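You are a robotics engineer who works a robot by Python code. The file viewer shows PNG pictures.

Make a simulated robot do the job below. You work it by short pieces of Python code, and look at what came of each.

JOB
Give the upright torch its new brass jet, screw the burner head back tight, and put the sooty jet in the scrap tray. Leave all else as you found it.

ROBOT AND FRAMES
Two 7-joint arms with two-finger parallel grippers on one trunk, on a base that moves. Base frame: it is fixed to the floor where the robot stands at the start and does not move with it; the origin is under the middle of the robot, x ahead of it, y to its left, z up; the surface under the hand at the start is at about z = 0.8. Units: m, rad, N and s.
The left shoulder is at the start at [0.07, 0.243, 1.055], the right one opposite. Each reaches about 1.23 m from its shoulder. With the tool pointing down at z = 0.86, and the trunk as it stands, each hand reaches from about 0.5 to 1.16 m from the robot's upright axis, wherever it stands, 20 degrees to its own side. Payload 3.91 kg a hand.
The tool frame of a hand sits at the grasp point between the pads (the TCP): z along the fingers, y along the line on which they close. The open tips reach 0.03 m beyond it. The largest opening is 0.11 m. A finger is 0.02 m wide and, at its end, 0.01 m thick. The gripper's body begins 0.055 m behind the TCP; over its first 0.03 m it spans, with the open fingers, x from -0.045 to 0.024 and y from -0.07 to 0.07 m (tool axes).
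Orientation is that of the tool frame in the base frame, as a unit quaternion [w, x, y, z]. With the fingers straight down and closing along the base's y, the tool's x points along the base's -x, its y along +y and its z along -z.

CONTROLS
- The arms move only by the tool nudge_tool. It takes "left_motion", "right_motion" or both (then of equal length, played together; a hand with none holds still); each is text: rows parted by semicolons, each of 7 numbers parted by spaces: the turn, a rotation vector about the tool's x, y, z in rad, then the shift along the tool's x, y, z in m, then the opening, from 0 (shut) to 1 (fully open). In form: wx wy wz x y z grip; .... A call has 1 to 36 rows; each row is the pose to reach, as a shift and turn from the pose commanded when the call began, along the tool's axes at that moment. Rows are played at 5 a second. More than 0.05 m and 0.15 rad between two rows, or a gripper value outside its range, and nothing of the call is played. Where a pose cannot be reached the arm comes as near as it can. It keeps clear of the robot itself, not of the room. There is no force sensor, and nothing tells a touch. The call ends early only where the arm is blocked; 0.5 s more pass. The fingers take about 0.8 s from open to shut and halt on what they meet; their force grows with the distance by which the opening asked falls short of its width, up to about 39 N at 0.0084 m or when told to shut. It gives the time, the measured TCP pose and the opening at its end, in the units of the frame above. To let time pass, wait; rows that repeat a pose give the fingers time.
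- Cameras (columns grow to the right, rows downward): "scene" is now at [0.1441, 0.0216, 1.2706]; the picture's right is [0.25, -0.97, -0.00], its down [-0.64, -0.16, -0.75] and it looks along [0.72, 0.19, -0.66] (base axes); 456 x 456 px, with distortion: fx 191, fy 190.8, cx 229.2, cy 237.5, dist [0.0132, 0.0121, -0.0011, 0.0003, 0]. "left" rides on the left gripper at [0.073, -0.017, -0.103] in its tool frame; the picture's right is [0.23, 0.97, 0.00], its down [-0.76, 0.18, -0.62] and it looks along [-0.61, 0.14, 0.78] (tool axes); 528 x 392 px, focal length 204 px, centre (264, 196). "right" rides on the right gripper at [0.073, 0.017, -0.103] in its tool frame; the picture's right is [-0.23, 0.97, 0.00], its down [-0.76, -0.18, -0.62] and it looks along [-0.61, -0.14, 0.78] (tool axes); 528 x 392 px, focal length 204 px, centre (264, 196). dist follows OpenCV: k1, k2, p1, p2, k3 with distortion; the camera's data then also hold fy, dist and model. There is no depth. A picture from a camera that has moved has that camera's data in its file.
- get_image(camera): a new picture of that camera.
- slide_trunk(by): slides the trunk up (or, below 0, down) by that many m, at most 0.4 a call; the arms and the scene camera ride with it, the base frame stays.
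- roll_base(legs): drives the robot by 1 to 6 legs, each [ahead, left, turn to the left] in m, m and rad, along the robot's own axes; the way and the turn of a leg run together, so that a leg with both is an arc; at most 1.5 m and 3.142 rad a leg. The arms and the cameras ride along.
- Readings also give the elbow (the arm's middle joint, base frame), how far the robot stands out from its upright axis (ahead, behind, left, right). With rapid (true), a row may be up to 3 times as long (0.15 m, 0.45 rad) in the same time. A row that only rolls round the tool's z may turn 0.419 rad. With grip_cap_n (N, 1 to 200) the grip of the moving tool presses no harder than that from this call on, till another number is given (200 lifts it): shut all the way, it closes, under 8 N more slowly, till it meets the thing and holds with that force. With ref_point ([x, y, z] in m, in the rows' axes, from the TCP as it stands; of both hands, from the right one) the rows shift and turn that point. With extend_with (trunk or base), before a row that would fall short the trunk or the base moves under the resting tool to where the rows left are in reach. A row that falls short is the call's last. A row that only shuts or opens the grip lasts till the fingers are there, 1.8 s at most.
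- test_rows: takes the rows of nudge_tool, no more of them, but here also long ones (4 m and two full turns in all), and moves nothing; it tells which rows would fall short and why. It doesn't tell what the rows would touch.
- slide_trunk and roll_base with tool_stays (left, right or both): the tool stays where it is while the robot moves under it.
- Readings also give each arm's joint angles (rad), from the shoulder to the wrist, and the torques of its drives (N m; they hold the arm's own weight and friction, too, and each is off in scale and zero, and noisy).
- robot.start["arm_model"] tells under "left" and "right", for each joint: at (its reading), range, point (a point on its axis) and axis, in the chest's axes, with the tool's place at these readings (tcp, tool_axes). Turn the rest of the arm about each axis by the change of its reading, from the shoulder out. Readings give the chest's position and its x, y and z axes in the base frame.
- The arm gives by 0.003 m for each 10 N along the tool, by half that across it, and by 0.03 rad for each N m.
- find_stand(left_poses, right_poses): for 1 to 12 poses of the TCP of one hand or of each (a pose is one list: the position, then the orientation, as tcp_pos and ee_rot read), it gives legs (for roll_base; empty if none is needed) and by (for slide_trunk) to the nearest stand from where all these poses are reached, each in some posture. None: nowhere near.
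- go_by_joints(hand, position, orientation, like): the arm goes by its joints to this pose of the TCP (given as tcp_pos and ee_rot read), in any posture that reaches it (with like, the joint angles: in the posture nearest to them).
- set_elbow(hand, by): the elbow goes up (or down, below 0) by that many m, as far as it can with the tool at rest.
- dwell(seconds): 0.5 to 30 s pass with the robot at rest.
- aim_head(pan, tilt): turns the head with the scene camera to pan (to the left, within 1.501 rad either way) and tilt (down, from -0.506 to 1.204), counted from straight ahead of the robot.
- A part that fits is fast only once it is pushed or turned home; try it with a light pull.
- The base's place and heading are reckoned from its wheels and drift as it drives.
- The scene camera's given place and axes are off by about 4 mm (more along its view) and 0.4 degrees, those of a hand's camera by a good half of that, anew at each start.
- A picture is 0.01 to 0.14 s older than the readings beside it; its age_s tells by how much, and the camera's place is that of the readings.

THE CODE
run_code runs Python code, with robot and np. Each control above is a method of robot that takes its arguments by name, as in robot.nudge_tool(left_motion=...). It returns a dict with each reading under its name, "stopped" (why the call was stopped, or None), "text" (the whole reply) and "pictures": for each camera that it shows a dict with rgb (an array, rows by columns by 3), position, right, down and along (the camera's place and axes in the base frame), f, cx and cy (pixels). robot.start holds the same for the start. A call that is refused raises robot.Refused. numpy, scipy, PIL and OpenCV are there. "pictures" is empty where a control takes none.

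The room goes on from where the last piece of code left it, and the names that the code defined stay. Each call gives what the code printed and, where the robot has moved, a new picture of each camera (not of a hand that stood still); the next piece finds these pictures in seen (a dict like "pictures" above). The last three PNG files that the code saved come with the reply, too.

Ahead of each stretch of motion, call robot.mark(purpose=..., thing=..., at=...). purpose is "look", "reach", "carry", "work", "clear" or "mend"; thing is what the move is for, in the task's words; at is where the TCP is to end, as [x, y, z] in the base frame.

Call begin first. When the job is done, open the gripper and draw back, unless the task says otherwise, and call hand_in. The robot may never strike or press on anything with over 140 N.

Request:
begin()

```text
The code runs in /workdir/runs/start0.
clock: 0.0
left_tcp_pos: [0.574, 0.2879, 1.2175]
left_ee_rot: [-0.001, 0.001, 1.0, 0.0]
left_gripper_width: 0.1099
left_joint angles: [1.951, 1.012, -1.265, 2.037, 2.066, -2.011, 1.171]
left_joint torques: [44.71, -14.35, 16.37, -10.3, 0.04, -0.09, -0.13]
left_elbow: [0.3579, 0.6811, 1.1841]
right_tcp_pos: [0.823, -0.3137, 1.1798]
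right_ee_rot: [-0.001, 0.0, 1.0, 0.0]
right_gripper_width: 0.1102
right_joint angles: [1.799, 0.787, -1.29, 1.501, -1.433, 2.014, -2.374]
right_joint torques: [43.77, -12.02, 21.24, -2.98, 0.07, -0.16, -0.06]
right_elbow: [0.4636, -0.6022, 1.1584]
trunk travel left (down, up): [-0.5, 0.44]
robot x, y, heading: [-0.0031, -0.0039, 0.002]
stands out: [0.89, 0.27, 0.772, 0.693]
chest position: [0.0101, 0.0013, 1.0555]
chest axes: [[1.0, 0.0, -0.0092], [0.0, 1.0, -0.0003], [0.0092, 0.0003, 1.0]]
head pan, tilt: [0.251, 0.719]
at 0 s; pictures: scene, right, left
```

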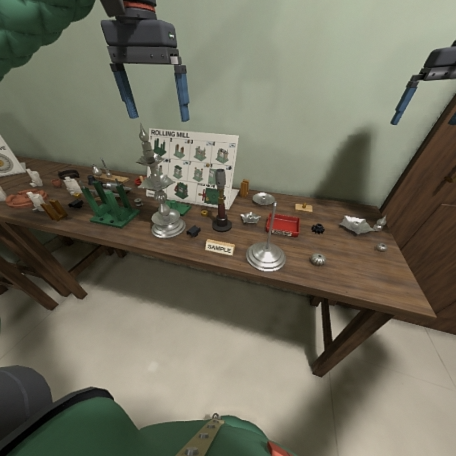

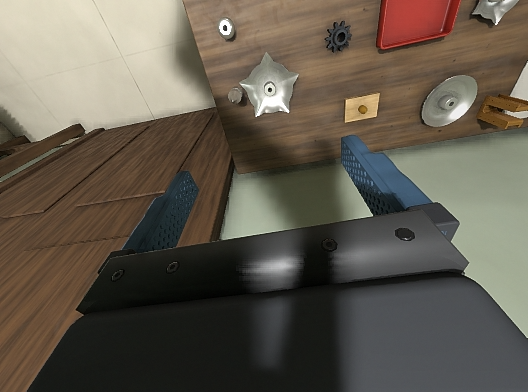

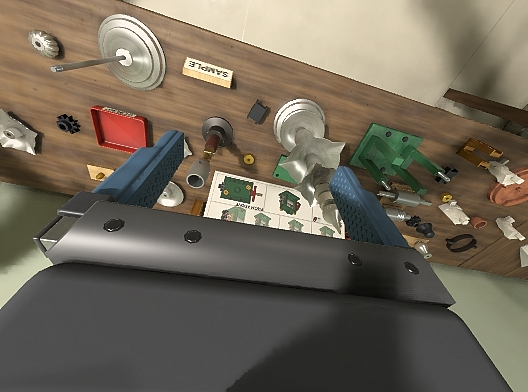

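```python
from PIL import Image
import cv2, json
P=robot.start["pictures"]
for k,v in P.items():
    print(k,{a:(b if a!='rgb' else b.shape) for a,b in v.items()})
print({k:v for k,v in robot.start.items() if k not in('pictures','text')})
def crop(p,box,s,name):
    im=Image.fromarray(p['rgb'] if isinstance(p,dict) else p).crop(box)
    im=im.resize((int(im.width*s),int(im.height*s)),Image.BICUBIC); im.save(name)
crop(P['scene'],(130,110,400,300),4,'a.png')
crop(P['left'],(60,40,340,240),4,'b.png')
crop(P['right'],(200,0,528,200),3,'c.png')
```

```text
scene {'position': array([0.1441, 0.0216, 1.2706]), 'right': array([ 0.2495, -0.9684, -0.002 ]), 'down': array([-0.6441, -0.1645, -0.747 ]), 'along': array([ 0.7231,  0.1877, -0.6648]), 'f': 191.0, 'cx': 229.2, 'cy': 237.5, 'fy': 190.8, 'dist': array([ 0.0132,  0.0121, -0.0011,  0.0003,  0.    ]), 'model': 'radial', 'age_s': 0.038, 'rgb': (456, 456, 3)}
right {'position': array([ 0.7522, -0.2958,  1.2845]), 'right': array([ 2.261e-01,  9.741e-01, -2.000e-04]), 'down': array([ 0.7623, -0.1768,  0.6225]), 'along': array([ 0.6064, -0.1408, -0.7826]), 'f': 204.4, 'cx': 264.0, 'cy': 196.0, 'age_s': 0.054, 'rgb': (392, 528, 3)}
left {'position': array([0.5004, 0.2692, 1.3203]), 'right': array([-2.280e-01,  9.736e-01, -9.000e-04]), 'down': array([0.7629, 0.1791, 0.6212]), 'along': array([ 0.605 ,  0.1409, -0.7836]), 'f': 204.4, 'cx': 264.0, 'cy': 196.0, 'age_s': 0.034, 'rgb': (392, 528, 3)}
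{'stopped': None, 'clock': 0.0, 'left_tcp_pos': [0.574, 0.2879, 1.2175], 'left_ee_rot': [-0.001, 0.001, 1.0, 0.0], 'left_gripper_width': 0.1099, 'left_joint angles': [1.951, 1.012, -1.265, 2.037, 2.066, -2.011, 1.171], 'left_joint torques': [44.71, -14.35, 16.37, -10.3, 0.04, -0.09, -0.13], 'left_elbow': [0.3579, 0.6811, 1.1841], 'right_tcp_pos': [0.823, -0.3137, 1.1798], 'right_ee_rot': [-0.001, 0.0, 1.0, 0.0], 'right_gripper_width': 0.1102, 'right_joint angles': [1.799, 0.787, -1.29, 1.501, -1.433, 2.014, -2.374], 'right_joint torques': [43.77, -12.02, 21.24, -2.98, 0.07, -0.16, -0.06], 'right_elbow': [0.4636, -0.6022, 1.1584], 'trunk travel left (down, up)': [-0.5, 0.44], 'robot x, y, heading': [-0.0031, -0.0039, 0.002], 'stands out': [0.89, 0.27, 0.772, 0.693], 'chest position': [0.0101, 0.0013, 1.0555], 'chest axes': [[1.0, 0.0, -0.0092], [0.0, 1.0, -0.0003], [0.0092, 0.0003, 1.0]], 'head pan, tilt': [0.251, 0.719], 'arm_model': {'left': {'at': [1.95075, 1.01142, -1.26467, 2.03732, 2.06664, -2.01149, 1.17094], 'range': [[-1.15192, 2.96706], [-0.40143, 2.56563], [-2.56563, 2.56563], [0.03491, 2.51327], [-2.86234, 2.86234], [-2.00713, 2.00713], [-3.00197, 3.00197]], 'point': [[0.0603, 0.1555, 0.0014], [0.0603, 0.2421, 0.0014], [0.14, 0.3797, 0.0341], [0.3493, 0.6817, 0.1321], [0.4313, 0.5683, 0.2176], [0.5484, 0.2854, 0.3643], [0.5494, 0.2855, 0.3093]], 'axis': [[0.0, -1.0, -0.0003], [-0.3793, -0.0003, 0.9253], [-0.4909, -0.8476, -0.2016], [0.598, -0.1596, -0.7854], [-0.345, 0.8332, -0.4321], [-0.9208, -0.3897, -0.0161], [-0.0173, -0.0006, 0.9999]], 'slides': [False, False, False, False, False, False, False], 'tcp': [0.5517, 0.2855, 0.1743], 'tool_axes': [[-0.9999, -0.0005, -0.0173], [-0.0005, 1.0, 0.0006], [0.0173, 0.0006, -0.9999]]}, 'right': {'at': [1.79926, 0.78662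, -1.29032, 1.50151, -1.43257, 2.01376, -2.37347], 'range': [[-1.15192, 2.96706], [-0.40143, 2.56563], [-2.56563, 2.56563], [0.03491, 2.51327], [-2.86234, 2.86234], [-2.00713, 2.00713], [-3.00197, 3.00197]], 'point': [[0.0603, -0.1562, 0.0012], [0.0603, -0.2429, 0.0012], [0.1717, -0.3577, 0.0281], [0.4536, -0.6006, 0.1069], [0.5801, -0.5282, 0.1822], [0.7981, -0.3151, 0.3315], [0.7991, -0.3151, 0.2765]], 'axis': [[0.0, -1.0, -0.0003], [0.2353, 0.0003, -0.9719], [0.6864, -0.708, 0.166], [-0.4166, -0.1957, 0.8878], [0.6422, 0.6279, 0.4397], [-0.6948, 0.7191, -0.0122], [0.0174, -0.0001, -0.9998]], 'slides': [False, False, False, False, False, False, False], 'tcp': [0.8014, -0.3151, 0.1415], 'tool_axes': [[-0.9998, -0.0001, -0.0174], [-0.0001, 1.0, -0.0001], [0.0174, -0.0001, -0.9998]]}}}
at 0 s; pictures: a.png, b.png, c.png
```

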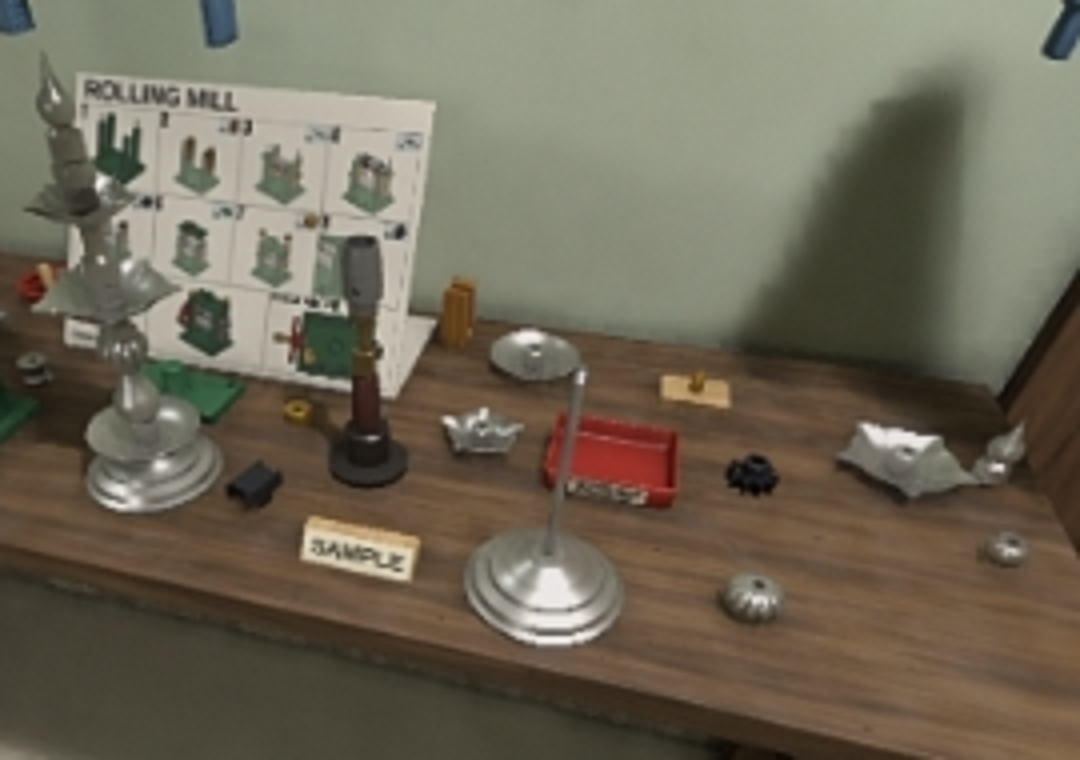

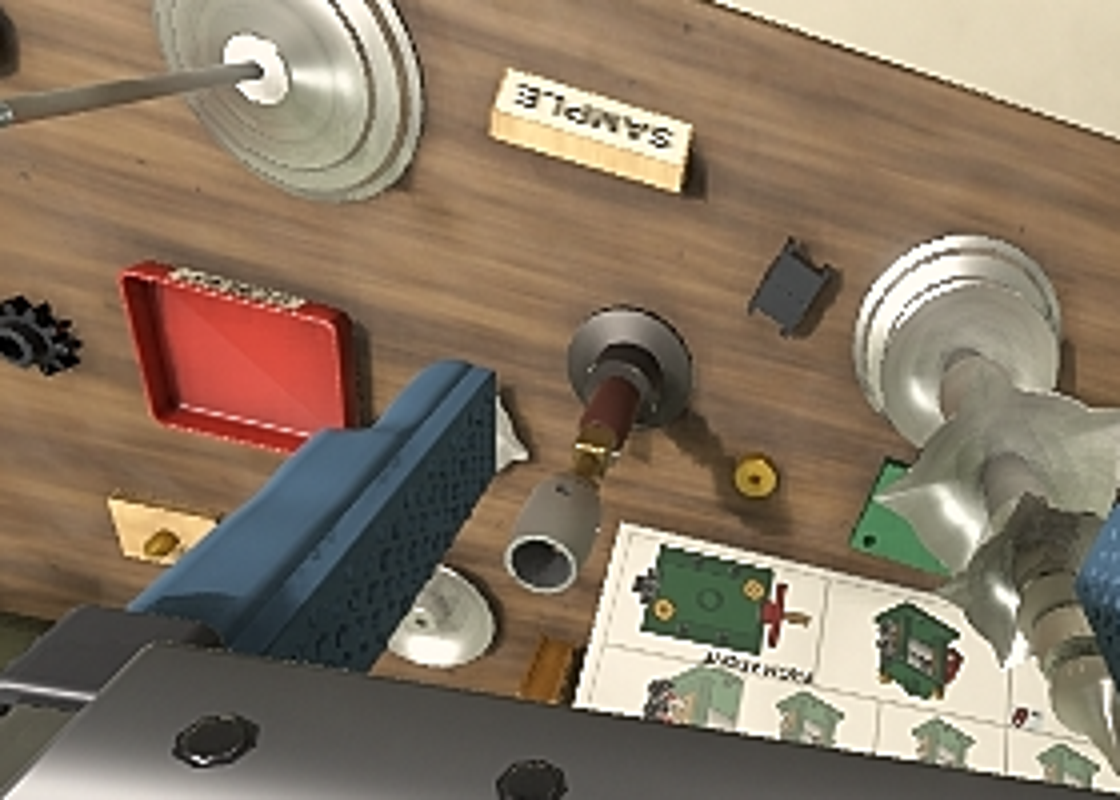

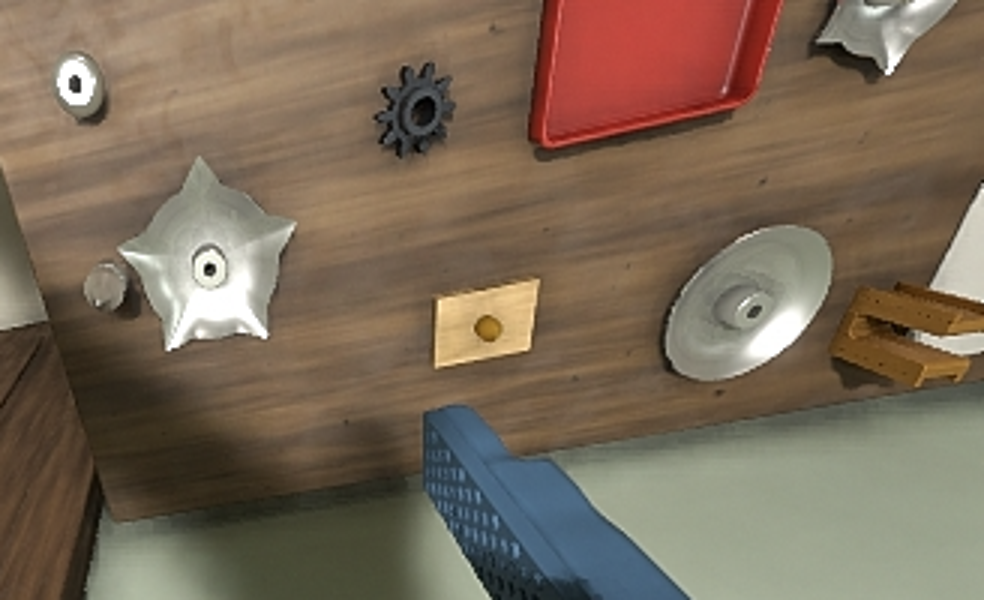

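```python
from scipy.spatial.transform import Rotation as Rot
def Kd(p):
    K=np.array([[p['f'],0,p['cx']],[0,p.get('fy',p['f']),p['cy']],[0,0,1.]])
    return K,np.array(p.get('dist',np.zeros(5)),float)
def Rc(p): return np.array([p['right'],p['down'],p['along']],float)
def ray(p,u,v):
    K,d=Kd(p); n=cv2.undistortPoints(np.array([[[u,v]]],float),K,d)[0,0]
    r=Rc(p).T@np.array([n[0],n[1],1.]); return np.array(p['position'],float),r/np.linalg.norm(r)
def proj(p,X):
    K,d=Kd(p); X=np.atleast_2d(np.array(X,float)); c=(X-np.array(p['position']))@Rc(p).T
    return cv2.projectPoints(c,np.zeros(3),np.zeros(3),K,d)[0][:,0]
def onz(p,u,v,z):
    o,r=ray(p,u,v); return o+r*(z-o[2])/r[2]
def tri(*obs):
    A=np.zeros((3,3));b=np.zeros(3);rs=[]
    for p,u,v in obs:
        o,r=ray(p,u,v);M=np.eye(3)-np.outer(r,r);A+=M;b+=M@o;rs.append((o,M))
    X=np.linalg.solve(A,b); return X.round(4),[round(float(np.linalg.norm(M@(X-o))),4) for o,M in rs]
from PIL import ImageDraw
def zoom(p,box,s,name,pts=None,grid=10):
    rgb=p['rgb'] if isinstance(p,dict) else p
    im=Image.fromarray(rgb).crop(box); im=im.resize((int(im.width*s),int(im.height*s)),Image.BICUBIC)
    d=ImageDraw.Draw(im)
    if grid:
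        for u in range((box[0]//grid+1)*grid,box[2],grid):
            x=(u-box[0]+.5)*s; d.line([(x,0),(x,8)],fill='yellow'); d.text((x+2,8),str(u),fill='yellow')
        for v in range((box[1]//grid+1)*grid,box[3],grid):
            y=(v-box[1]+.5)*s; d.line([(0,y),(8,y)],fill='yellow'); d.text((10,y-5),str(v),fill='yellow')
    if pts is not None:
        for u,v in pts:
            x=(u-box[0]+.5)*s;y=(v-box[1]+.5)*s; d.ellipse([x-1.5,y-1.5,x+1.5,y+1.5],fill='cyan')
    im.save(name)
zoom(P['scene'],(195,160,255,245),12,'a.png')
zoom(P['left'],(175,105,255,195),11,'b.png')
zoom(P['right'],(335,80,395,135),14,'c.png')
```

```text
at 0 s; pictures: a.png, b.png, c.png
```

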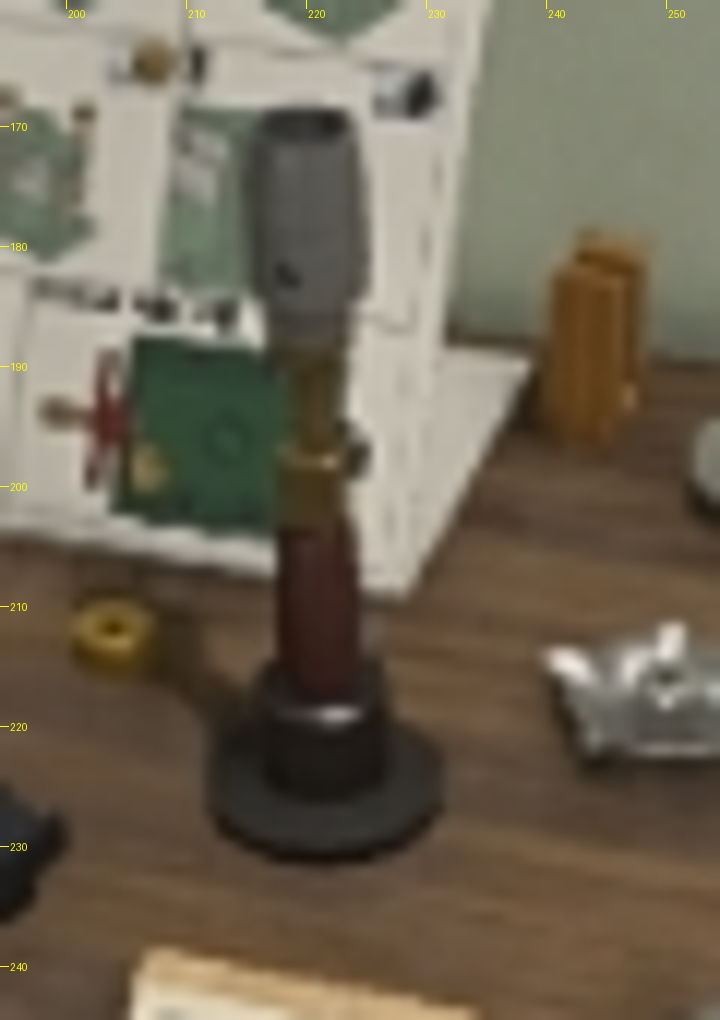

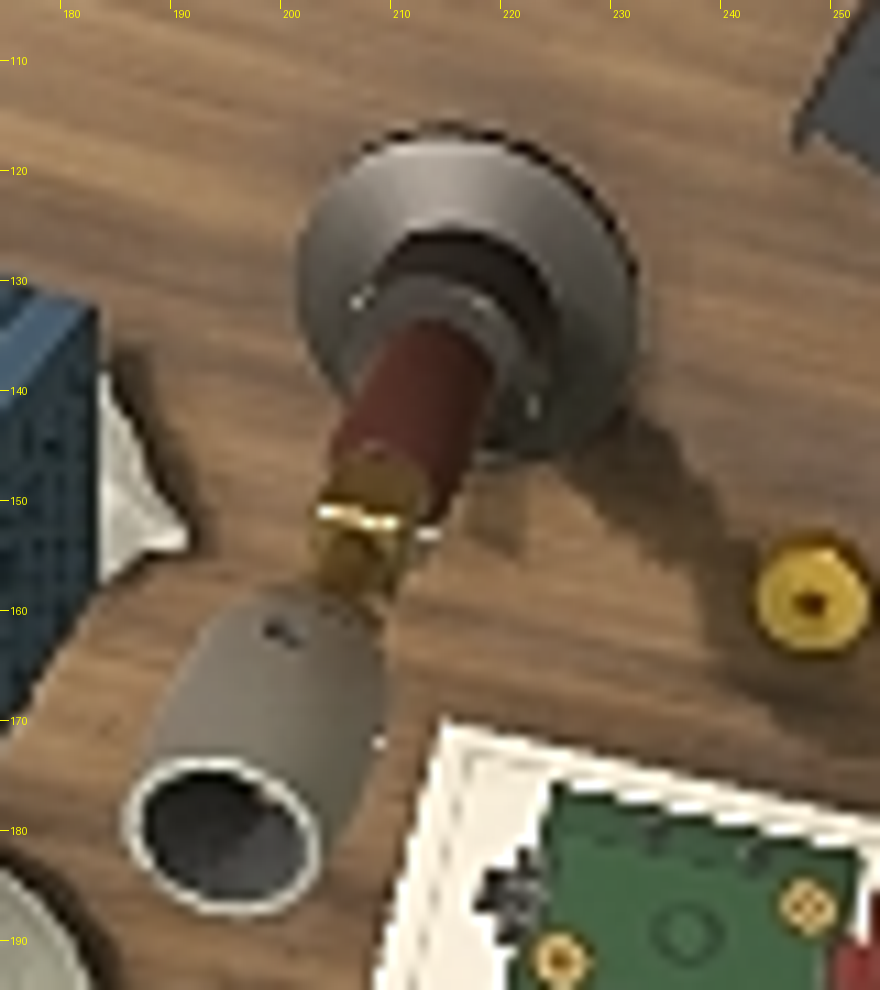

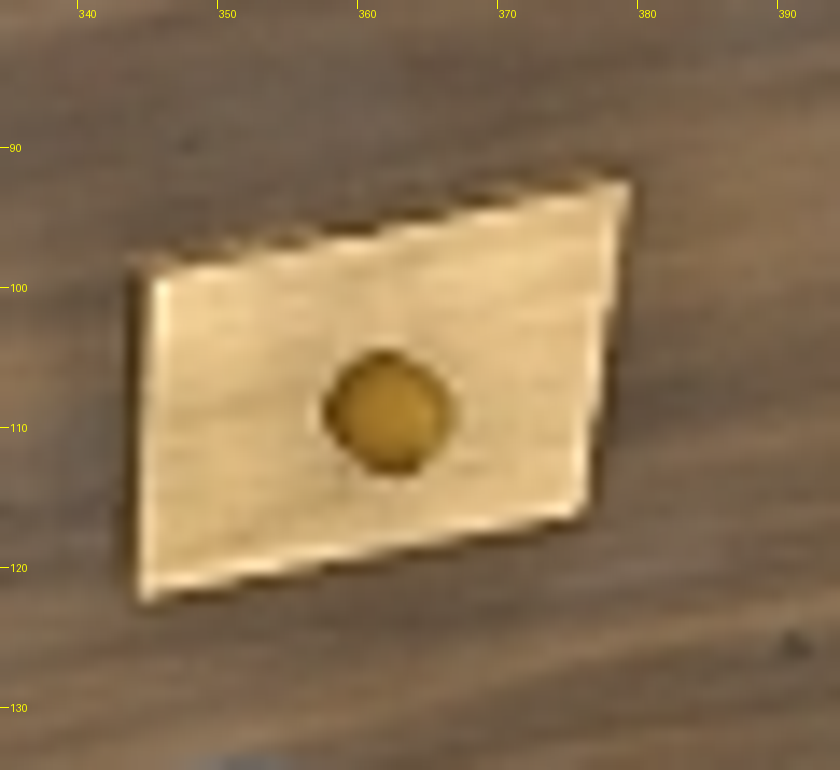

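```python
S,L,Rr=P['scene'],P['left'],P['right']
print('head top',tri((S,219.8,169.8),(L,194.7,180.5)))
print('foot',tri((S,221.5,224),(L,217,131.5)))
print('brass washer',tri((S,203.8,211.7),(L,248.3,159.2)))
print('valve shoulder',tri((S,220.5,197),(L,207.3,154.5)))
zoom(P['scene'],(235,180,345,275),9,'a.png')
zoom(P['left'],(40,20,170,200),6,'b.png')
zoom(P['right'],(310,0,528,140),5,'c.png')
```

```text
head top (array([0.7192, 0.1995, 1.0268]), [0.0022, 0.0022])
foot (array([0.7152, 0.1988, 0.8118]), [0.0024, 0.0024])
brass washer (array([0.7698, 0.2908, 0.8189]), [0.0034, 0.0034])
valve shoulder (array([0.7195, 0.2001, 0.929 ]), [0.0025, 0.0025])
at 0 s; pictures: a.png, b.png, c.png
```

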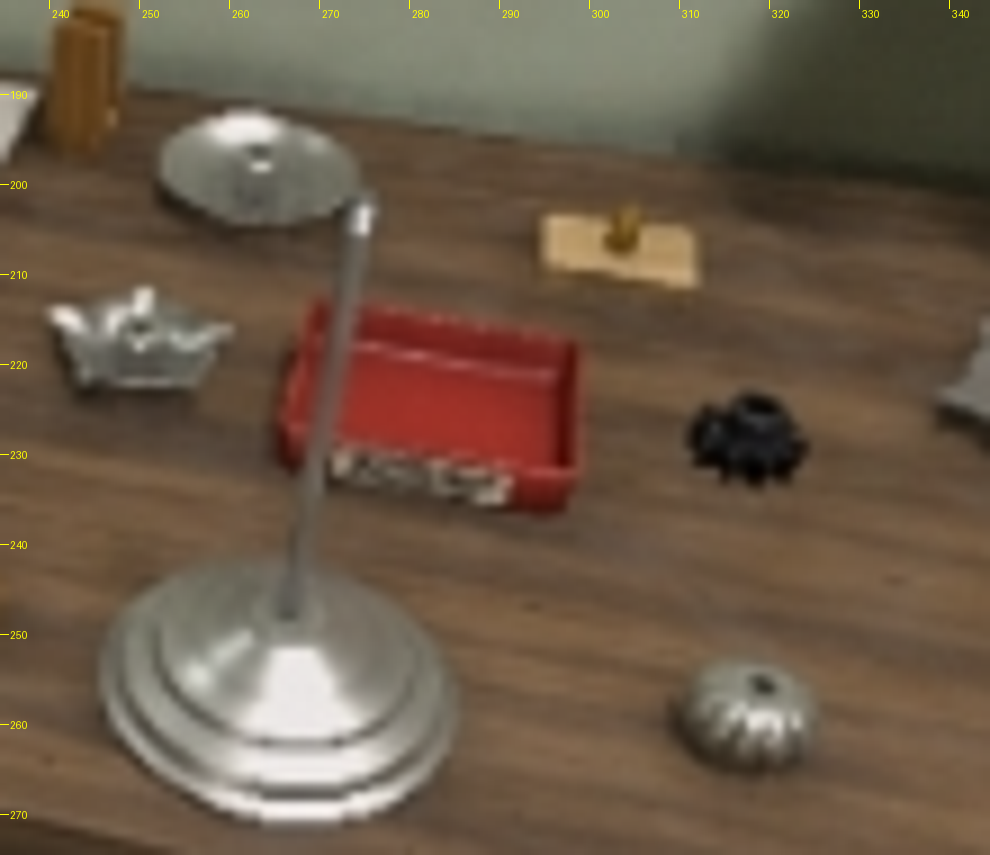

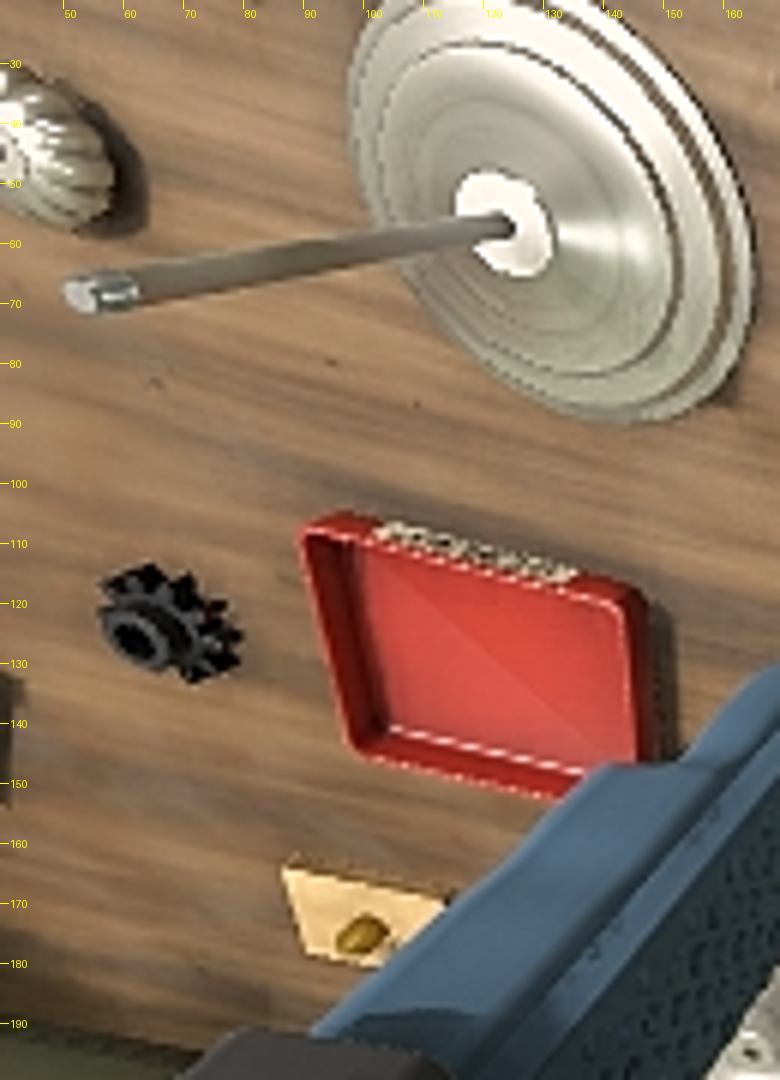

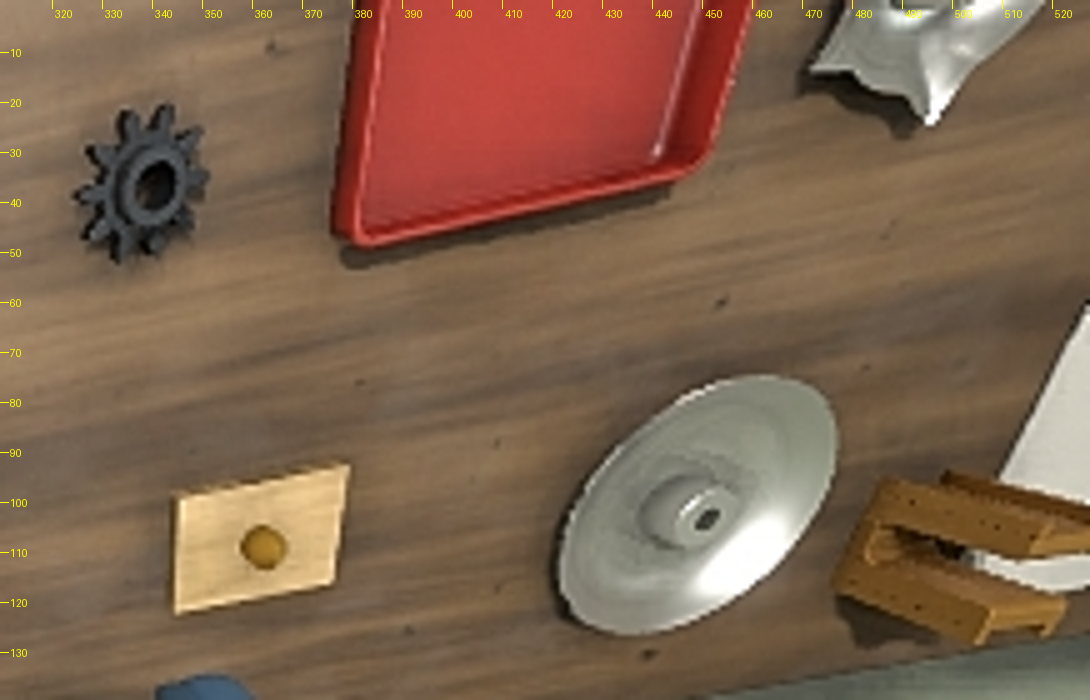

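```python
print('jet base',tri((S,303.4,206.2),(L,101,174.5),(Rr,361.5,108.5)))
print('jet top',tri((S,304.3,202.8),(L,97,176.8),(Rr,364,109.5)))
print('block c1 (near right)',tri((S,312,211.4),(L,86.5,163.5),(Rr,345,99)))
print('block c2 (far right)',tri((S,311.5,205),(L,90.5,178.3),(Rr,344.5,122.3)))
print('block c3 (near left)',tri((S,294.7,209.3),(Rr,379.3,92.5)))
print('block c4 (far left)',tri((S,295,203.3),(Rr,376.3,116)))
print('gear top',tri((S,318.7,224.7),(L,61.5,126),(Rr,341,36.5)))
print('tray far right rim',tri((S,298.6,217.5),(L,98,144.3),(Rr,381,48)))
print('tray near right rim',tri((S,298.4,232),(L,89.7,107.5)))
print('tray near left rim',tri((S,265.5,227),(L,143,120.3)))
print('tray far left rim',tri((S,269.5,213.3),(Rr,451,33)))
print('rod top',tri((S,274.8,201.5),(L,52.5,68.5)))
print('rod bottom',tri((S,266.5,247.5),(L,123,57)))
zoom(P['scene'],(100,110,250,270),6,'a.png')
zoom(P['left'],(170,40,370,240),5,'b.png')
```

```text
jet base (array([ 0.9231, -0.117 ,  0.8146]), [0.0039, 0.0041, 0.0026])
jet top (array([ 0.9205, -0.1171,  0.8319]), [0.0046, 0.0042, 0.0026])
block c1 (near right) (array([ 0.8964, -0.1515,  0.8103]), [0.0031, 0.0037, 0.0027])
block c2 (far right) (array([ 0.9464, -0.1524,  0.8123]), [0.0038, 0.004, 0.0027])
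block c3 (near left) (array([ 0.9042, -0.0782,  0.8036]), [0.0006, 0.0006])
block c4 (far left) (array([ 0.9542, -0.0794,  0.8043]), [0.0004, 0.0004])
gear top (array([ 0.7842, -0.1649,  0.8264]), [0.0037, 0.0045, 0.0029])
tray far right rim (array([ 0.8175, -0.0932,  0.8238]), [0.0039, 0.0047, 0.0034])
tray near right rim (array([ 0.7192, -0.0885,  0.8269]), [0.0018, 0.0018])
tray near left rim (array([0.7207, 0.0283, 0.8271]), [0.0034, 0.0034])
tray far left rim (array([0.8261, 0.0267, 0.8183]), [0.0021, 0.0021])
rod top (array([0.5953, 0.0138, 1.011 ]), [0.0027, 0.0027])
rod bottom (array([0.5953, 0.0135, 0.8426]), [0.0028, 0.0028])
at 0 s; pictures: a.png, b.png
```

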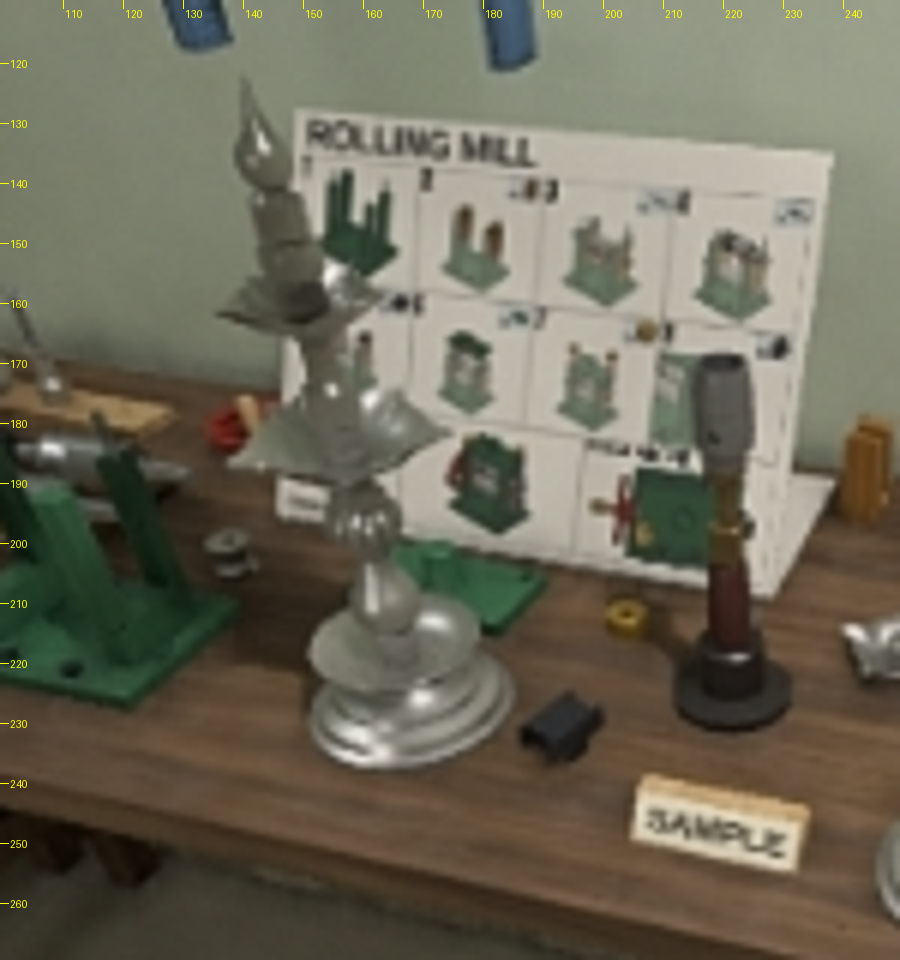

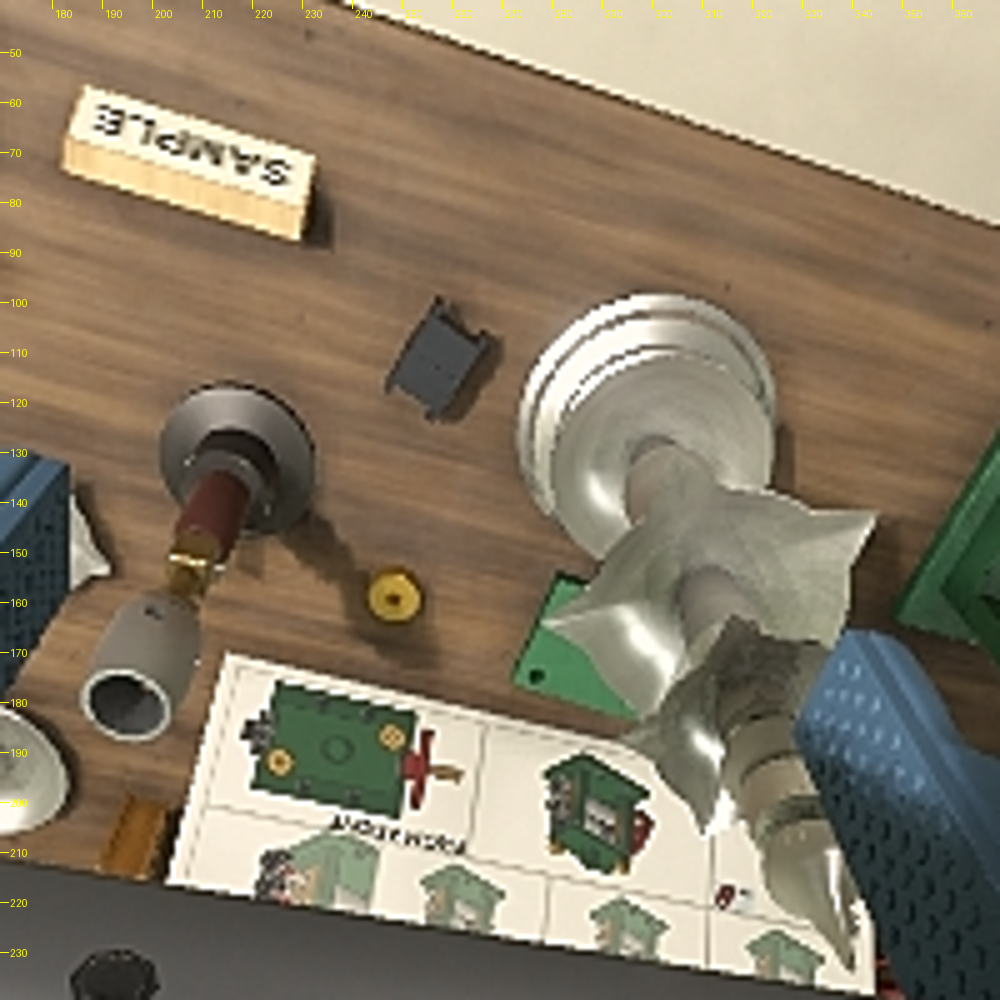

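```python
print('lamp top',tri((S,140,122),(L,340,233.5)))
print('lamp base',onz(L,299,127,0.805),onz(S,168,226,0.805))
print('lamp base r',onz(L,273,125,0.805),onz(L,325,125,0.805))
print('lamp star tip',tri((S,174,181.5),(L,278,164.3)))
print('lamp star2 tip',tri((S,164,158.5),(L,294,187.5)))
print('poster bottom right',tri((S,228,209),(L,214.8,170.5)))
print('poster top right',onz(S,238.3,135,1.05), onz(S,238.3,135,1.02))
print('sign top',tri((S,233.5,244),(L,182,67)),tri((S,205.8,238.8),(L,230.5,80.5)))
print('black part',onz(L,257,111,0.815))
print('table edge',onz(L,237,40,0.8),onz(L,370,85,0.8))
print('star small',onz(S,250,217,0.82), 'dish',onz(S,263,198,0.82))
# torch profile heights from scene
def h_on_axis(p,u,v,xy):
    o,r=ray(p,u,v); t=np.dot(np.array(xy)-o[:2],r[:2])/np.dot(r[:2],r[:2]); return (o+t*r).round(4)
T=(0.718,0.1995)
for n,u,v in [('top',219.8,169.8),('headwide',220,182),('head bottom',220.3,187),('shoulder',220.5,197),('handle top',221,202),('collar top',221.5,217),('foot',221.5,224)]:
    print(n,h_on_axis(S,u,v,T))
for n,du,z in [('top',8,1.026),('wide',9.8,.98),('neck',4.5,.94),('valve',5.3,.92),('handle',7,.87),('collar',10.5,.83),('foot',20,.81)]:
    d=np.dot(np.array([*T,z])-S['position'],S['along']); print(n,du*d/191)
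print('top rim',onz(L,185.7,180,1.026),onz(L,203.7,181.5,1.026))
```

```text
lamp top (array([0.6601, 0.4007, 1.1575]), [0.0015, 0.0015])
lamp base [0.66037808 0.397397   0.805     ] [0.65681333 0.4031144  0.805     ]
lamp base r [0.67052801 0.33187479 0.805     ] [0.64058909 0.4595385  0.805     ]
lamp star tip (array([0.6729, 0.3402, 0.992 ]), [0.005, 0.005])
lamp star2 tip (array([0.6699, 0.3587, 1.0638]), [0.0025, 0.0025])
poster bottom right (array([0.8352, 0.2029, 0.8057]), [0.0036, 0.0036])
poster top right [1.03790809 0.21194805 1.05      ] [1.15945951 0.237834   1.02      ]
sign top (array([0.588 , 0.1213, 0.8379]), [0.0011, 0.0011]) (array([0.59  , 0.2187, 0.8371]), [0.0006, 0.0006])
black part [0.64373877 0.28524249 0.815     ]
table edge [0.52227177 0.21773318 0.8       ] [0.53402209 0.52370529 0.8       ]
star small [0.77543236 0.0986266  0.82      ] dish [0.93823192 0.06624558 0.82      ]
top [0.7176 0.2009 1.026 ]
headwide [0.7173 0.2016 0.9847]
head bottom [0.7175 0.2012 0.9667]
shoulder [0.7173 0.2018 0.9285]
handle top [0.7176 0.2007 0.9081]
collar top [0.7176 0.2008 0.8421]
foot [0.7173 0.2017 0.8083]
top 0.025591162303664917
wide 0.03291824104712042
neck 0.015742031937172773
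valve 0.01890956198952879
handle 0.026193113089005234
collar 0.0407515335078534
foot 0.07901421989528795
top rim [0.72420682 0.18214311 1.026     ] [0.72026818 0.21263551 1.026     ]
at 0 s; pictures: none, as the robot has not moved
```

```python
AM=robot.start['arm_model']
last=dict(robot.start)
def q2R(q): return Rot.from_quat([q[1],q[2],q[3],q[0]])
def R2q(R):
    q=R.as_quat(); return [float(q[3]),float(q[0]),float(q[1]),float(q[2])]
def fk(h,q,st=None):
    st=st or last
    m=AM[h]; R=np.eye(3); t=np.zeros(3); pts=[];axs=[]
    for i in range(7):
        a=np.array(m['axis'][i]);a/=np.linalg.norm(a);p=np.array(m['point'][i])
        pts.append(R@p+t);axs.append(R@a)
        Ri=Rot.from_rotvec(a*(q[i]-m['at'][i])).as_matrix()
        t=R@(p-Ri@p)+t; R=R@Ri
    C=np.array(st['chest axes']).T; c=np.array(st['chest position'])
    return C@(R@np.array(m['tcp'])+t)+c, Rot.from_matrix(C@R@np.array(m['tool_axes']).T), np.array(pts)@C.T+c, np.array(axs)@C.T
def ik(h,q,p,R,it=60):
    q=np.array(q,float); rg=np.array(AM[h]['range'])
    for _ in range(it):
        pp,RR,pts,axs=fk(h,q)
        e=np.r_[p-pp,0.3*(R*RR.inv()).as_rotvec()]
        if np.linalg.norm(e)<1e-4: break
        J=np.r_[np.cross(axs,pp-pts).T,0.3*axs.T]
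        dq=J.T@np.linalg.solve(J@J.T+1e-4*np.eye(6),e)
        dq*=min(1,0.2/np.abs(dq).max()); q=np.clip(q+dq,rg[:,0],rg[:,1])
    return q,np.linalg.norm(e)
def Rdown(yaw):  # yaw about base z from the standard pose
    return Rot.from_euler('z',yaw)*q2R([0,0,1,0])
def Rside(az,tilt): # fingers toward azimuth az, tilted down, camera on top
    z=np.array([np.cos(az)*np.cos(tilt),np.sin(az)*np.cos(tilt),-np.sin(tilt)])
    y=np.array([np.sin(az),-np.cos(az),0]); return Rot.from_matrix(np.array([np.cross(y,z),y,z]).T)
cmd={h:[np.array(last[h+'_tcp_pos']),Rdown(0),1.0] for h in('left','right')}
def rows(h,poses):
    p0,R0,_=cmd[h]; out=[];prev=np.zeros(3)
    for p,R,g in poses:
        w=(R0.inv()*R).as_rotvec(); n=np.linalg.norm(w)
        if n>1e-9:
            w=min([w/n*(n+2*np.pi*k) for k in(-2,-1,0,1,2)],key=lambda c:np.linalg.norm(c-prev))
        prev=w; d=R0.inv().apply(np.array(p)-p0)
        out.append(' '.join('%.5f'%x for x in(*w,*d,g)))
    return '; '.join(out)
KEYS=['tcp_pos','ee_rot','gripper_width','joint angles','joint torques','elbow']
def show(r,hs=('left','right')):
    print('clock',r.get('clock'),'stopped',r['stopped'])
    for h in hs:
        print(h,*[f"{k}={r[h+'_'+k]}" for k in KEYS])
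        print('   err pos mm',((np.array(r[h+'_tcp_pos'])-cmd[h][0])*1e3).round(1),'rot',(q2R(r[h+'_ee_rot'])*cmd[h][1].inv()).as_rotvec().round(3))
def play(left=None,right=None,**kw):
    global last
    a={}
    if left: a['left_motion']=rows('left',left)
    if right: a['right_motion']=rows('right',right)
    r=robot.nudge_tool(**a,**kw)
    if left: cmd['left']=[np.array(left[-1][0],float),left[-1][1],left[-1][2]]
    if right: cmd['right']=[np.array(right[-1][0],float),right[-1][1],right[-1][2]]
    last=r; return r
def test(left=None,right=None):
    a={}
    if left: a['left_motion']=rows('left',left)
    if right: a['right_motion']=rows('right',right)
    print(robot.test_rows(**a)['text'])
rng=np.random.default_rng(0)
print('left grasp')
for az in (0,-0.2):
  for k in range(10):
    q0=np.array(last['left_joint angles']); q0[4:]=rng.uniform(-2,2,3)
    q,e=ik('left',q0,np.array([0.71,0.2,0.885]),Rside(az,0.22),150)
    if e<1e-3: print(az,q.round(2),fk('left',q)[2][3].round(2))
q,e=ik('right',last['right_joint angles'],np.array([0.718,0.2,1.0]),Rdown(0)); print(q.round(2),e,fk('right',q)[2].round(2))
q,e=ik('right',last['right_joint angles'],np.array([0.92,-0.117,0.84]),Rdown(0)); print(q.round(2),e)
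```

```text
left grasp
0 [ 1.36  1.   -1.65  2.34 -0.06 -1.35 -1.51] [0.39 0.68 0.99]
0 [ 1.94  0.84 -2.31  2.34 -0.01 -1.36 -1.1 ] [0.44 0.63 1.17]
0 [ 1.42  0.99 -1.71  2.34 -0.05 -1.35 -1.48] [0.39 0.68 1.  ]
0 [ 0.19 -0.19 -0.01  2.34 -0.09 -1.18  3.  ] [0.21 0.14 0.54]
-0.2 [ 1.37  1.07 -1.66  2.34 -0.07 -1.07 -1.55] [0.35 0.7  1.  ]
-0.2 [ 1.88  0.97 -2.24  2.34 -0.13 -1.1  -1.21] [0.39 0.67 1.13]
-0.2 [ 2.13  0.78 -2.57  2.34 -0.16 -1.14 -0.93] [0.42 0.61 1.24]
-0.2 [ 1.64  1.04 -1.97  2.34 -0.1  -1.08 -1.39] [0.37 0.69 1.06]
-0.2 [ 1.68  1.03 -2.01  2.34 -0.1  -1.09 -1.36] [0.38 0.69 1.07]
-0.2 [ 1.65  1.04 -1.98  2.34 -0.1  -1.08 -1.38] [0.37 0.69 1.07]
-0.2 [ 1.35  1.07 -1.63  2.34 -0.06 -1.07 -1.57] [0.35 0.7  0.99]
[ 1.65  0.14 -1.42  1.55 -1.49  1.73 -1.72] 1.8410400543021837e-06 [[ 0.07 -0.15  1.06]
 [ 0.07 -0.24  1.06]
 [ 0.23 -0.26  1.07]
 [ 0.61 -0.28  1.11]
 [ 0.67 -0.13  1.14]
 [ 0.72  0.2   1.19]
 [ 0.72  0.2   1.14]]
[ 1.47  0.5  -1.46  1.35 -1.67  1.62 -2.3 ] 4.55939381339056e-06
at 0 s; pictures: none, as the robot has not moved
```

```python
from scipy.spatial.transform import Slerp
def handpts(h,g):
    P=[]; w=0.055*g
    for s in(-1,1):
        for z in np.linspace(-0.055,0.03,6):
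            for x in(-0.01,0.01):
                P+= [[x,s*w,z],[x,s*(w+(0.01 if z>0 else 0.018)),z]]
    for z in(-0.055,-0.085,-0.12):
        for x in(-0.045,-0.01,0.024):
            for y in np.linspace(-0.07,0.07,5): P.append([x,y,z])
    cy=-0.017 if h=='left' else 0.017
    for dx in(-.025,.025):
        for dy in(-.025,.025):
            for dz in(-.03,.012): P.append([0.073+dx,cy+dy,-0.103+dz])
    for z in(-0.15,-0.19,-0.23):
        for a in np.linspace(0,6.28,9): P.append([0.05*np.cos(a),0.05*np.sin(a),z])
    return np.array(P)
OB={'lampbase':(0.66,0.40,0.068,0.86),'lampmid':(0.66,0.40,0.068,1.0),'lampup':(0.66,0.40,0.048,1.07),'lamptop':(0.66,0.40,0.018,1.16),
    'rod':(0.595,0.014,0.006,1.012),'rodbase':(0.595,0.014,0.066,0.845),'torch':(0.718,0.2,0.017,1.028)}
BX={'sign':(0.565,0.595,0.118,0.222,0.84),'poster':(0.835,0.97,0.19,0.6,1.09),'table':(0.51,1.05,-0.5,1.5,0.802)}
def clear(h,poses):
    out={}
    for i,(p,R,g) in enumerate(poses):
        X=R.apply(handpts(h,g))+p
        for n,(x,y,r,zt) in OB.items():
            d=np.hypot(np.maximum(np.hypot(X[:,0]-x,X[:,1]-y)-r,0),np.maximum(X[:,2]-zt,0)).min()
            if n not in out or d<out[n][0]: out[n]=(round(float(d),3),i)
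        for n,(x0,x1,y0,y1,zt) in BX.items():
            d=np.linalg.norm(np.c_[np.maximum(np.maximum(x0-X[:,0],X[:,0]-x1),0),np.maximum(np.maximum(y0-X[:,1],X[:,1]-y1),0),np.maximum(X[:,2]-zt,0)],axis=1).min()
            if n not in out or d<out[n][0]: out[n]=(round(float(d),3),i)
    return out
def steps(h,poses):
    p,R,_=cmd[h]; mp=mr=0
    for pp,RR,g in poses:
        mp=max(mp,np.linalg.norm(pp-p)); mr=max(mr,(RR*R.inv()).magnitude()); p,R=pp,RR
    return round(mp,4),round(mr,4)
def ease(n,a=0.15):
    t=(np.arange(n)+.5)/n; v=np.minimum(1,np.minimum(t,1-t)/a+0.15) if a>0 else np.ones(n); s=np.cumsum(v); return s/s[-1]
def bez(ps,s):
    ps=[np.array(p,float) for p in ps]
    while len(ps)>1: ps=[a+(b-a)*s for a,b in zip(ps[:-1],ps[1:])]
    return ps[0]
RL=Rside(-0.10,0.20)
pre=np.array([0.718,0.2,0.89])-0.075*RL.apply([0,0,1])+[0,0,0.01]
qL0=np.array(last['left_joint angles'])
qL1,e=ik('left',[1.64,1.04,-1.97,2.34,-0.1,-1.08,-1.39],pre,RL); print(pre,qL1.round(2),e)
N=36
Rs=[fk('left',qL0+(qL1-qL0)*s)[1] for s in np.linspace(0,1,7)]
print([ (fk('left',qL0+(qL1-qL0)*s)[0].round(2), (R*Rdown(0).inv()).as_rotvec().round(2)) for s,R in zip(np.linspace(0,1,7),Rs)])
w=(RL*Rdown(0).inv()).as_rotvec(); print(w)
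if w[2]>0: w=w/np.linalg.norm(w)*(np.linalg.norm(w)-2*np.pi)
Lp=[(bez([cmd['left'][0],[0.60,0.20,1.17],[0.60,0.205,1.0],pre],s),Rot.from_rotvec(w*min(1,s/0.85))*Rdown(0),1.0) for s in ease(N)]
print(steps('left',Lp),clear('left',Lp))
q=qL0
for i,(p,R,g) in enumerate(Lp):
    q,e=ik('left',q,p,R)
    if i%4==3: print(i,q.round(2),round(e,4),fk('left',q)[2][[3,5]].round(2).tolist())
test(left=Lp)
zoom(P['scene'],(80,0,210,130),6,'a.png')
```

```text
[0.64486223 0.20733825 0.9149002 ] [ 1.66  1.07 -1.96  2.49 -0.07 -1.3  -1.4 ] 6.123232708964973e-05
[(array([0.56, 0.29, 1.22]), array([-0.  , -0.01,  0.  ])), (array([0.62, 0.29, 1.14]), array([ 0.16, -0.2 , -0.34])), (array([0.66, 0.29, 1.08]), array([ 0.41, -0.34, -0.76])), (array([0.69, 0.29, 1.02]), array([ 0.72, -0.4 , -1.22])), (array([0.7 , 0.27, 0.98]), array([ 1.08, -0.39, -1.69])), (array([0.68, 0.25, 0.94]), array([ 1.51, -0.29, -2.14])), (array([0.64, 0.21, 0.91]), array([-1.94,  0.1 ,  2.37]))]
[-1.93860199  0.09701096  2.37100499]
(np.float64(0.0114), 0.1179) {'lampbase': (0.07, 35), 'lampmid': (0.052, 34), 'lampup': (0.072, 34), 'lamptop': (0.073, 3), 'rod': (0.091, 22), 'rodbase': (0.075, 35), 'torch': (0.045, 23), 'sign': (0.042, 35), 'poster': (0.152, 35), 'table': (0.08, 35)}
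3 [ 2.09  0.96 -1.48  2.04  2.   -2.01  0.96] 0.0001 [[0.36, 0.67, 1.23], [0.57, 0.24, 1.39]]
7 [ 2.23  0.86 -1.72  2.12  1.83 -2.01  0.61] 0.0001 [[0.37, 0.63, 1.29], [0.56, 0.17, 1.35]]
11 [ 2.26  0.79 -1.83  2.23  1.58 -2.01  0.29] 0.0001 [[0.39, 0.6, 1.31], [0.53, 0.12, 1.29]]
15 [ 2.25  0.75 -1.93  2.35  1.27 -1.98 -0.01] 0.0 [[0.41, 0.59, 1.31], [0.49, 0.1, 1.21]]
19 [ 2.25  0.73 -2.09  2.47  0.9  -1.87 -0.31] 0.0 [[0.41, 0.58, 1.31], [0.46, 0.12, 1.13]]
23 [ 2.27  0.75 -2.3   2.51  0.5  -1.69 -0.6 ] 0.0199 [[0.4, 0.59, 1.31], [0.45, 0.15, 1.06]]
27 [ 2.31  0.78 -2.54  2.51  0.11 -1.42 -0.86] 0.0302 [[0.39, 0.61, 1.3], [0.46, 0.21, 1.01]]
31 [ 2.23  0.82 -2.57  2.51 -0.05 -1.33 -0.97] 0.0043 [[0.39, 0.63, 1.26], [0.45, 0.23, 0.97]]
35 [ 2.18  0.81 -2.57  2.49 -0.08 -1.34 -0.96] 0.0001 [[0.4, 0.62, 1.25], [0.46, 0.23, 0.95]]
left hand would fall short: row 23, 24, 25, 26, 27, 28, 29, 30, 31, 32, 33, 34, 35, 36 (row 23: joint 4 at its end (1 is at the shoulder); short by 0.011 m and 0.122 rad; another posture of the arm reaches the last pose; with extend_with the robot looks for a place from which the rows are in reach)
at 0 s; pictures: scene, a.png
```

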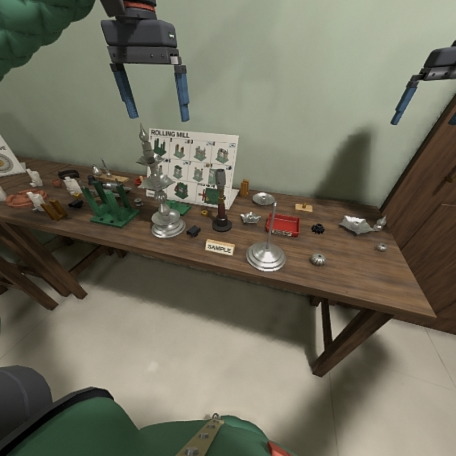

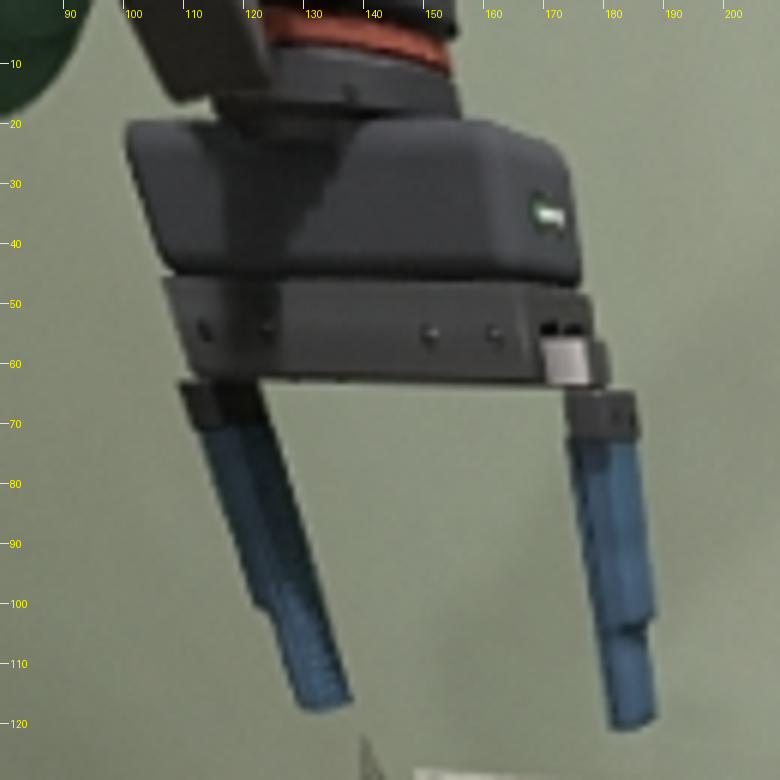

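```python
RL=Rside(-0.05,0.22)
pre=np.array([0.718,0.2,0.89])-0.058*RL.apply([0,0,1])+[0,0,0.012]
w=(RL*Rdown(0).inv()).as_rotvec()
if w[2]>0: w=w/np.linalg.norm(w)*(np.linalg.norm(w)-2*np.pi)
Lp=[(bez([cmd['left'][0],[0.62,0.17,1.22],[0.675,0.19,1.12],[0.66,0.205,1.0],pre],s),Rot.from_rotvec(w*min(1,s/0.95))*Rdown(0),1.0) for s in ease(N)]
print(pre,steps('left',Lp),clear('left',Lp))
yawR=-4.5
Rp=[(bez([cmd['right'][0],[0.80,-0.25,1.17],[0.76,-0.12,1.15],[0.73,0.10,1.12],[0.718,0.2,1.085]],s),Rdown(yawR*s),1-0.4*s) for s in ease(N,0.1)]
print(steps('right',Rp),clear('right',Rp))
from scipy.spatial.distance import cdist
def hh(Lp,Rp): return [round(float(cdist(a[1].apply(handpts('left',a[2]))+a[0],b[1].apply(handpts('right',b[2]))+b[0]).min()),3) for a,b in zip(Lp,Rp)]
print(hh(Lp,Rp))
q=qL0
for i,(p,R,g) in enumerate(Lp):
    q,e=ik('left',q,p,R)
    if i%4==3: print(i,p.round(3),q.round(2),round(e,4),fk('left',q)[2][[3,5]].round(2).tolist())
test(left=Lp,right=Rp)
```

```text
[0.66146869 0.20282892 0.91465732] (np.float64(0.0126), 0.1042) {'lampbase': (0.072, 35), 'lampmid': (0.056, 35), 'lampup': (0.076, 35), 'lamptop': (0.076, 0), 'rod': (0.065, 25), 'rodbase': (0.068, 35), 'torch': (0.013, 25), 'sign': (0.043, 35), 'poster': (0.111, 20), 'table': (0.081, 35)}
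(np.float64(0.0196), 0.1347) {'lampbase': (0.235, 35), 'lampmid': (0.142, 35), 'lampup': (0.135, 35), 'lamptop': (0.145, 35), 'rod': (0.13, 27), 'rodbase': (0.237, 31), 'torch': (0.032, 35), 'sign': (0.229, 35), 'poster': (0.063, 32), 'table': (0.253, 35)}
[0.488, 0.468, 0.438, 0.404, 0.37, 0.341, 0.317, 0.3, 0.284, 0.26, 0.236, 0.221, 0.215, 0.201, 0.185, 0.172, 0.151, 0.129, 0.117, 0.108, 0.097, 0.092, 0.086, 0.081, 0.074, 0.07, 0.076, 0.083, 0.094, 0.097, 0.103, 0.101, 0.09, 0.085, 0.084, 0.084]
3 [0.586 0.261 1.216] [ 2.08  0.93 -1.46  2.01  2.01 -2.01  0.99] 0.0001 [[0.38, 0.66, 1.23], [0.58, 0.24, 1.4]]
7 [0.609 0.225 1.2  ] [ 2.22  0.81 -1.68  2.02  1.88 -2.01  0.66] 0.0001 [[0.39, 0.61, 1.29], [0.59, 0.15, 1.38]]
11 [0.629 0.205 1.17 ] [ 2.24  0.72 -1.79  2.08  1.66 -2.01  0.35] 0.0001 [[0.41, 0.57, 1.32], [0.58, 0.1, 1.32]]
15 [0.644 0.197 1.131] [ 2.23  0.69 -1.88  2.17  1.39 -1.98  0.05] 0.0 [[0.43, 0.56, 1.32], [0.56, 0.08, 1.25]]
19 [0.655 0.196 1.085] [ 2.22  0.68 -2.    2.28  1.09 -1.89 -0.22] 0.0 [[0.43, 0.56, 1.31], [0.53, 0.09, 1.18]]
23 [0.66  0.198 1.035] [ 2.23  0.69 -2.17  2.39  0.77 -1.76 -0.46] 0.0 [[0.43, 0.56, 1.31], [0.5, 0.11, 1.1]]
27 [0.662 0.201 0.985] [ 2.24  0.71 -2.37  2.45  0.41 -1.59 -0.68] 0.0 [[0.42, 0.58, 1.3], [0.48, 0.16, 1.03]]
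31 [0.661 0.203 0.938] [ 2.25  0.73 -2.57  2.47  0.07 -1.37 -0.88] 0.0001 [[0.41, 0.59, 1.29], [0.48, 0.21, 0.98]]
35 [0.661 0.203 0.915] [ 2.2   0.75 -2.57  2.46 -0.   -1.36 -0.92] 0.0001 [[0.42, 0.6, 1.27], [0.48, 0.21, 0.96]]
every row is in reach
at 0 s; pictures: scene
```

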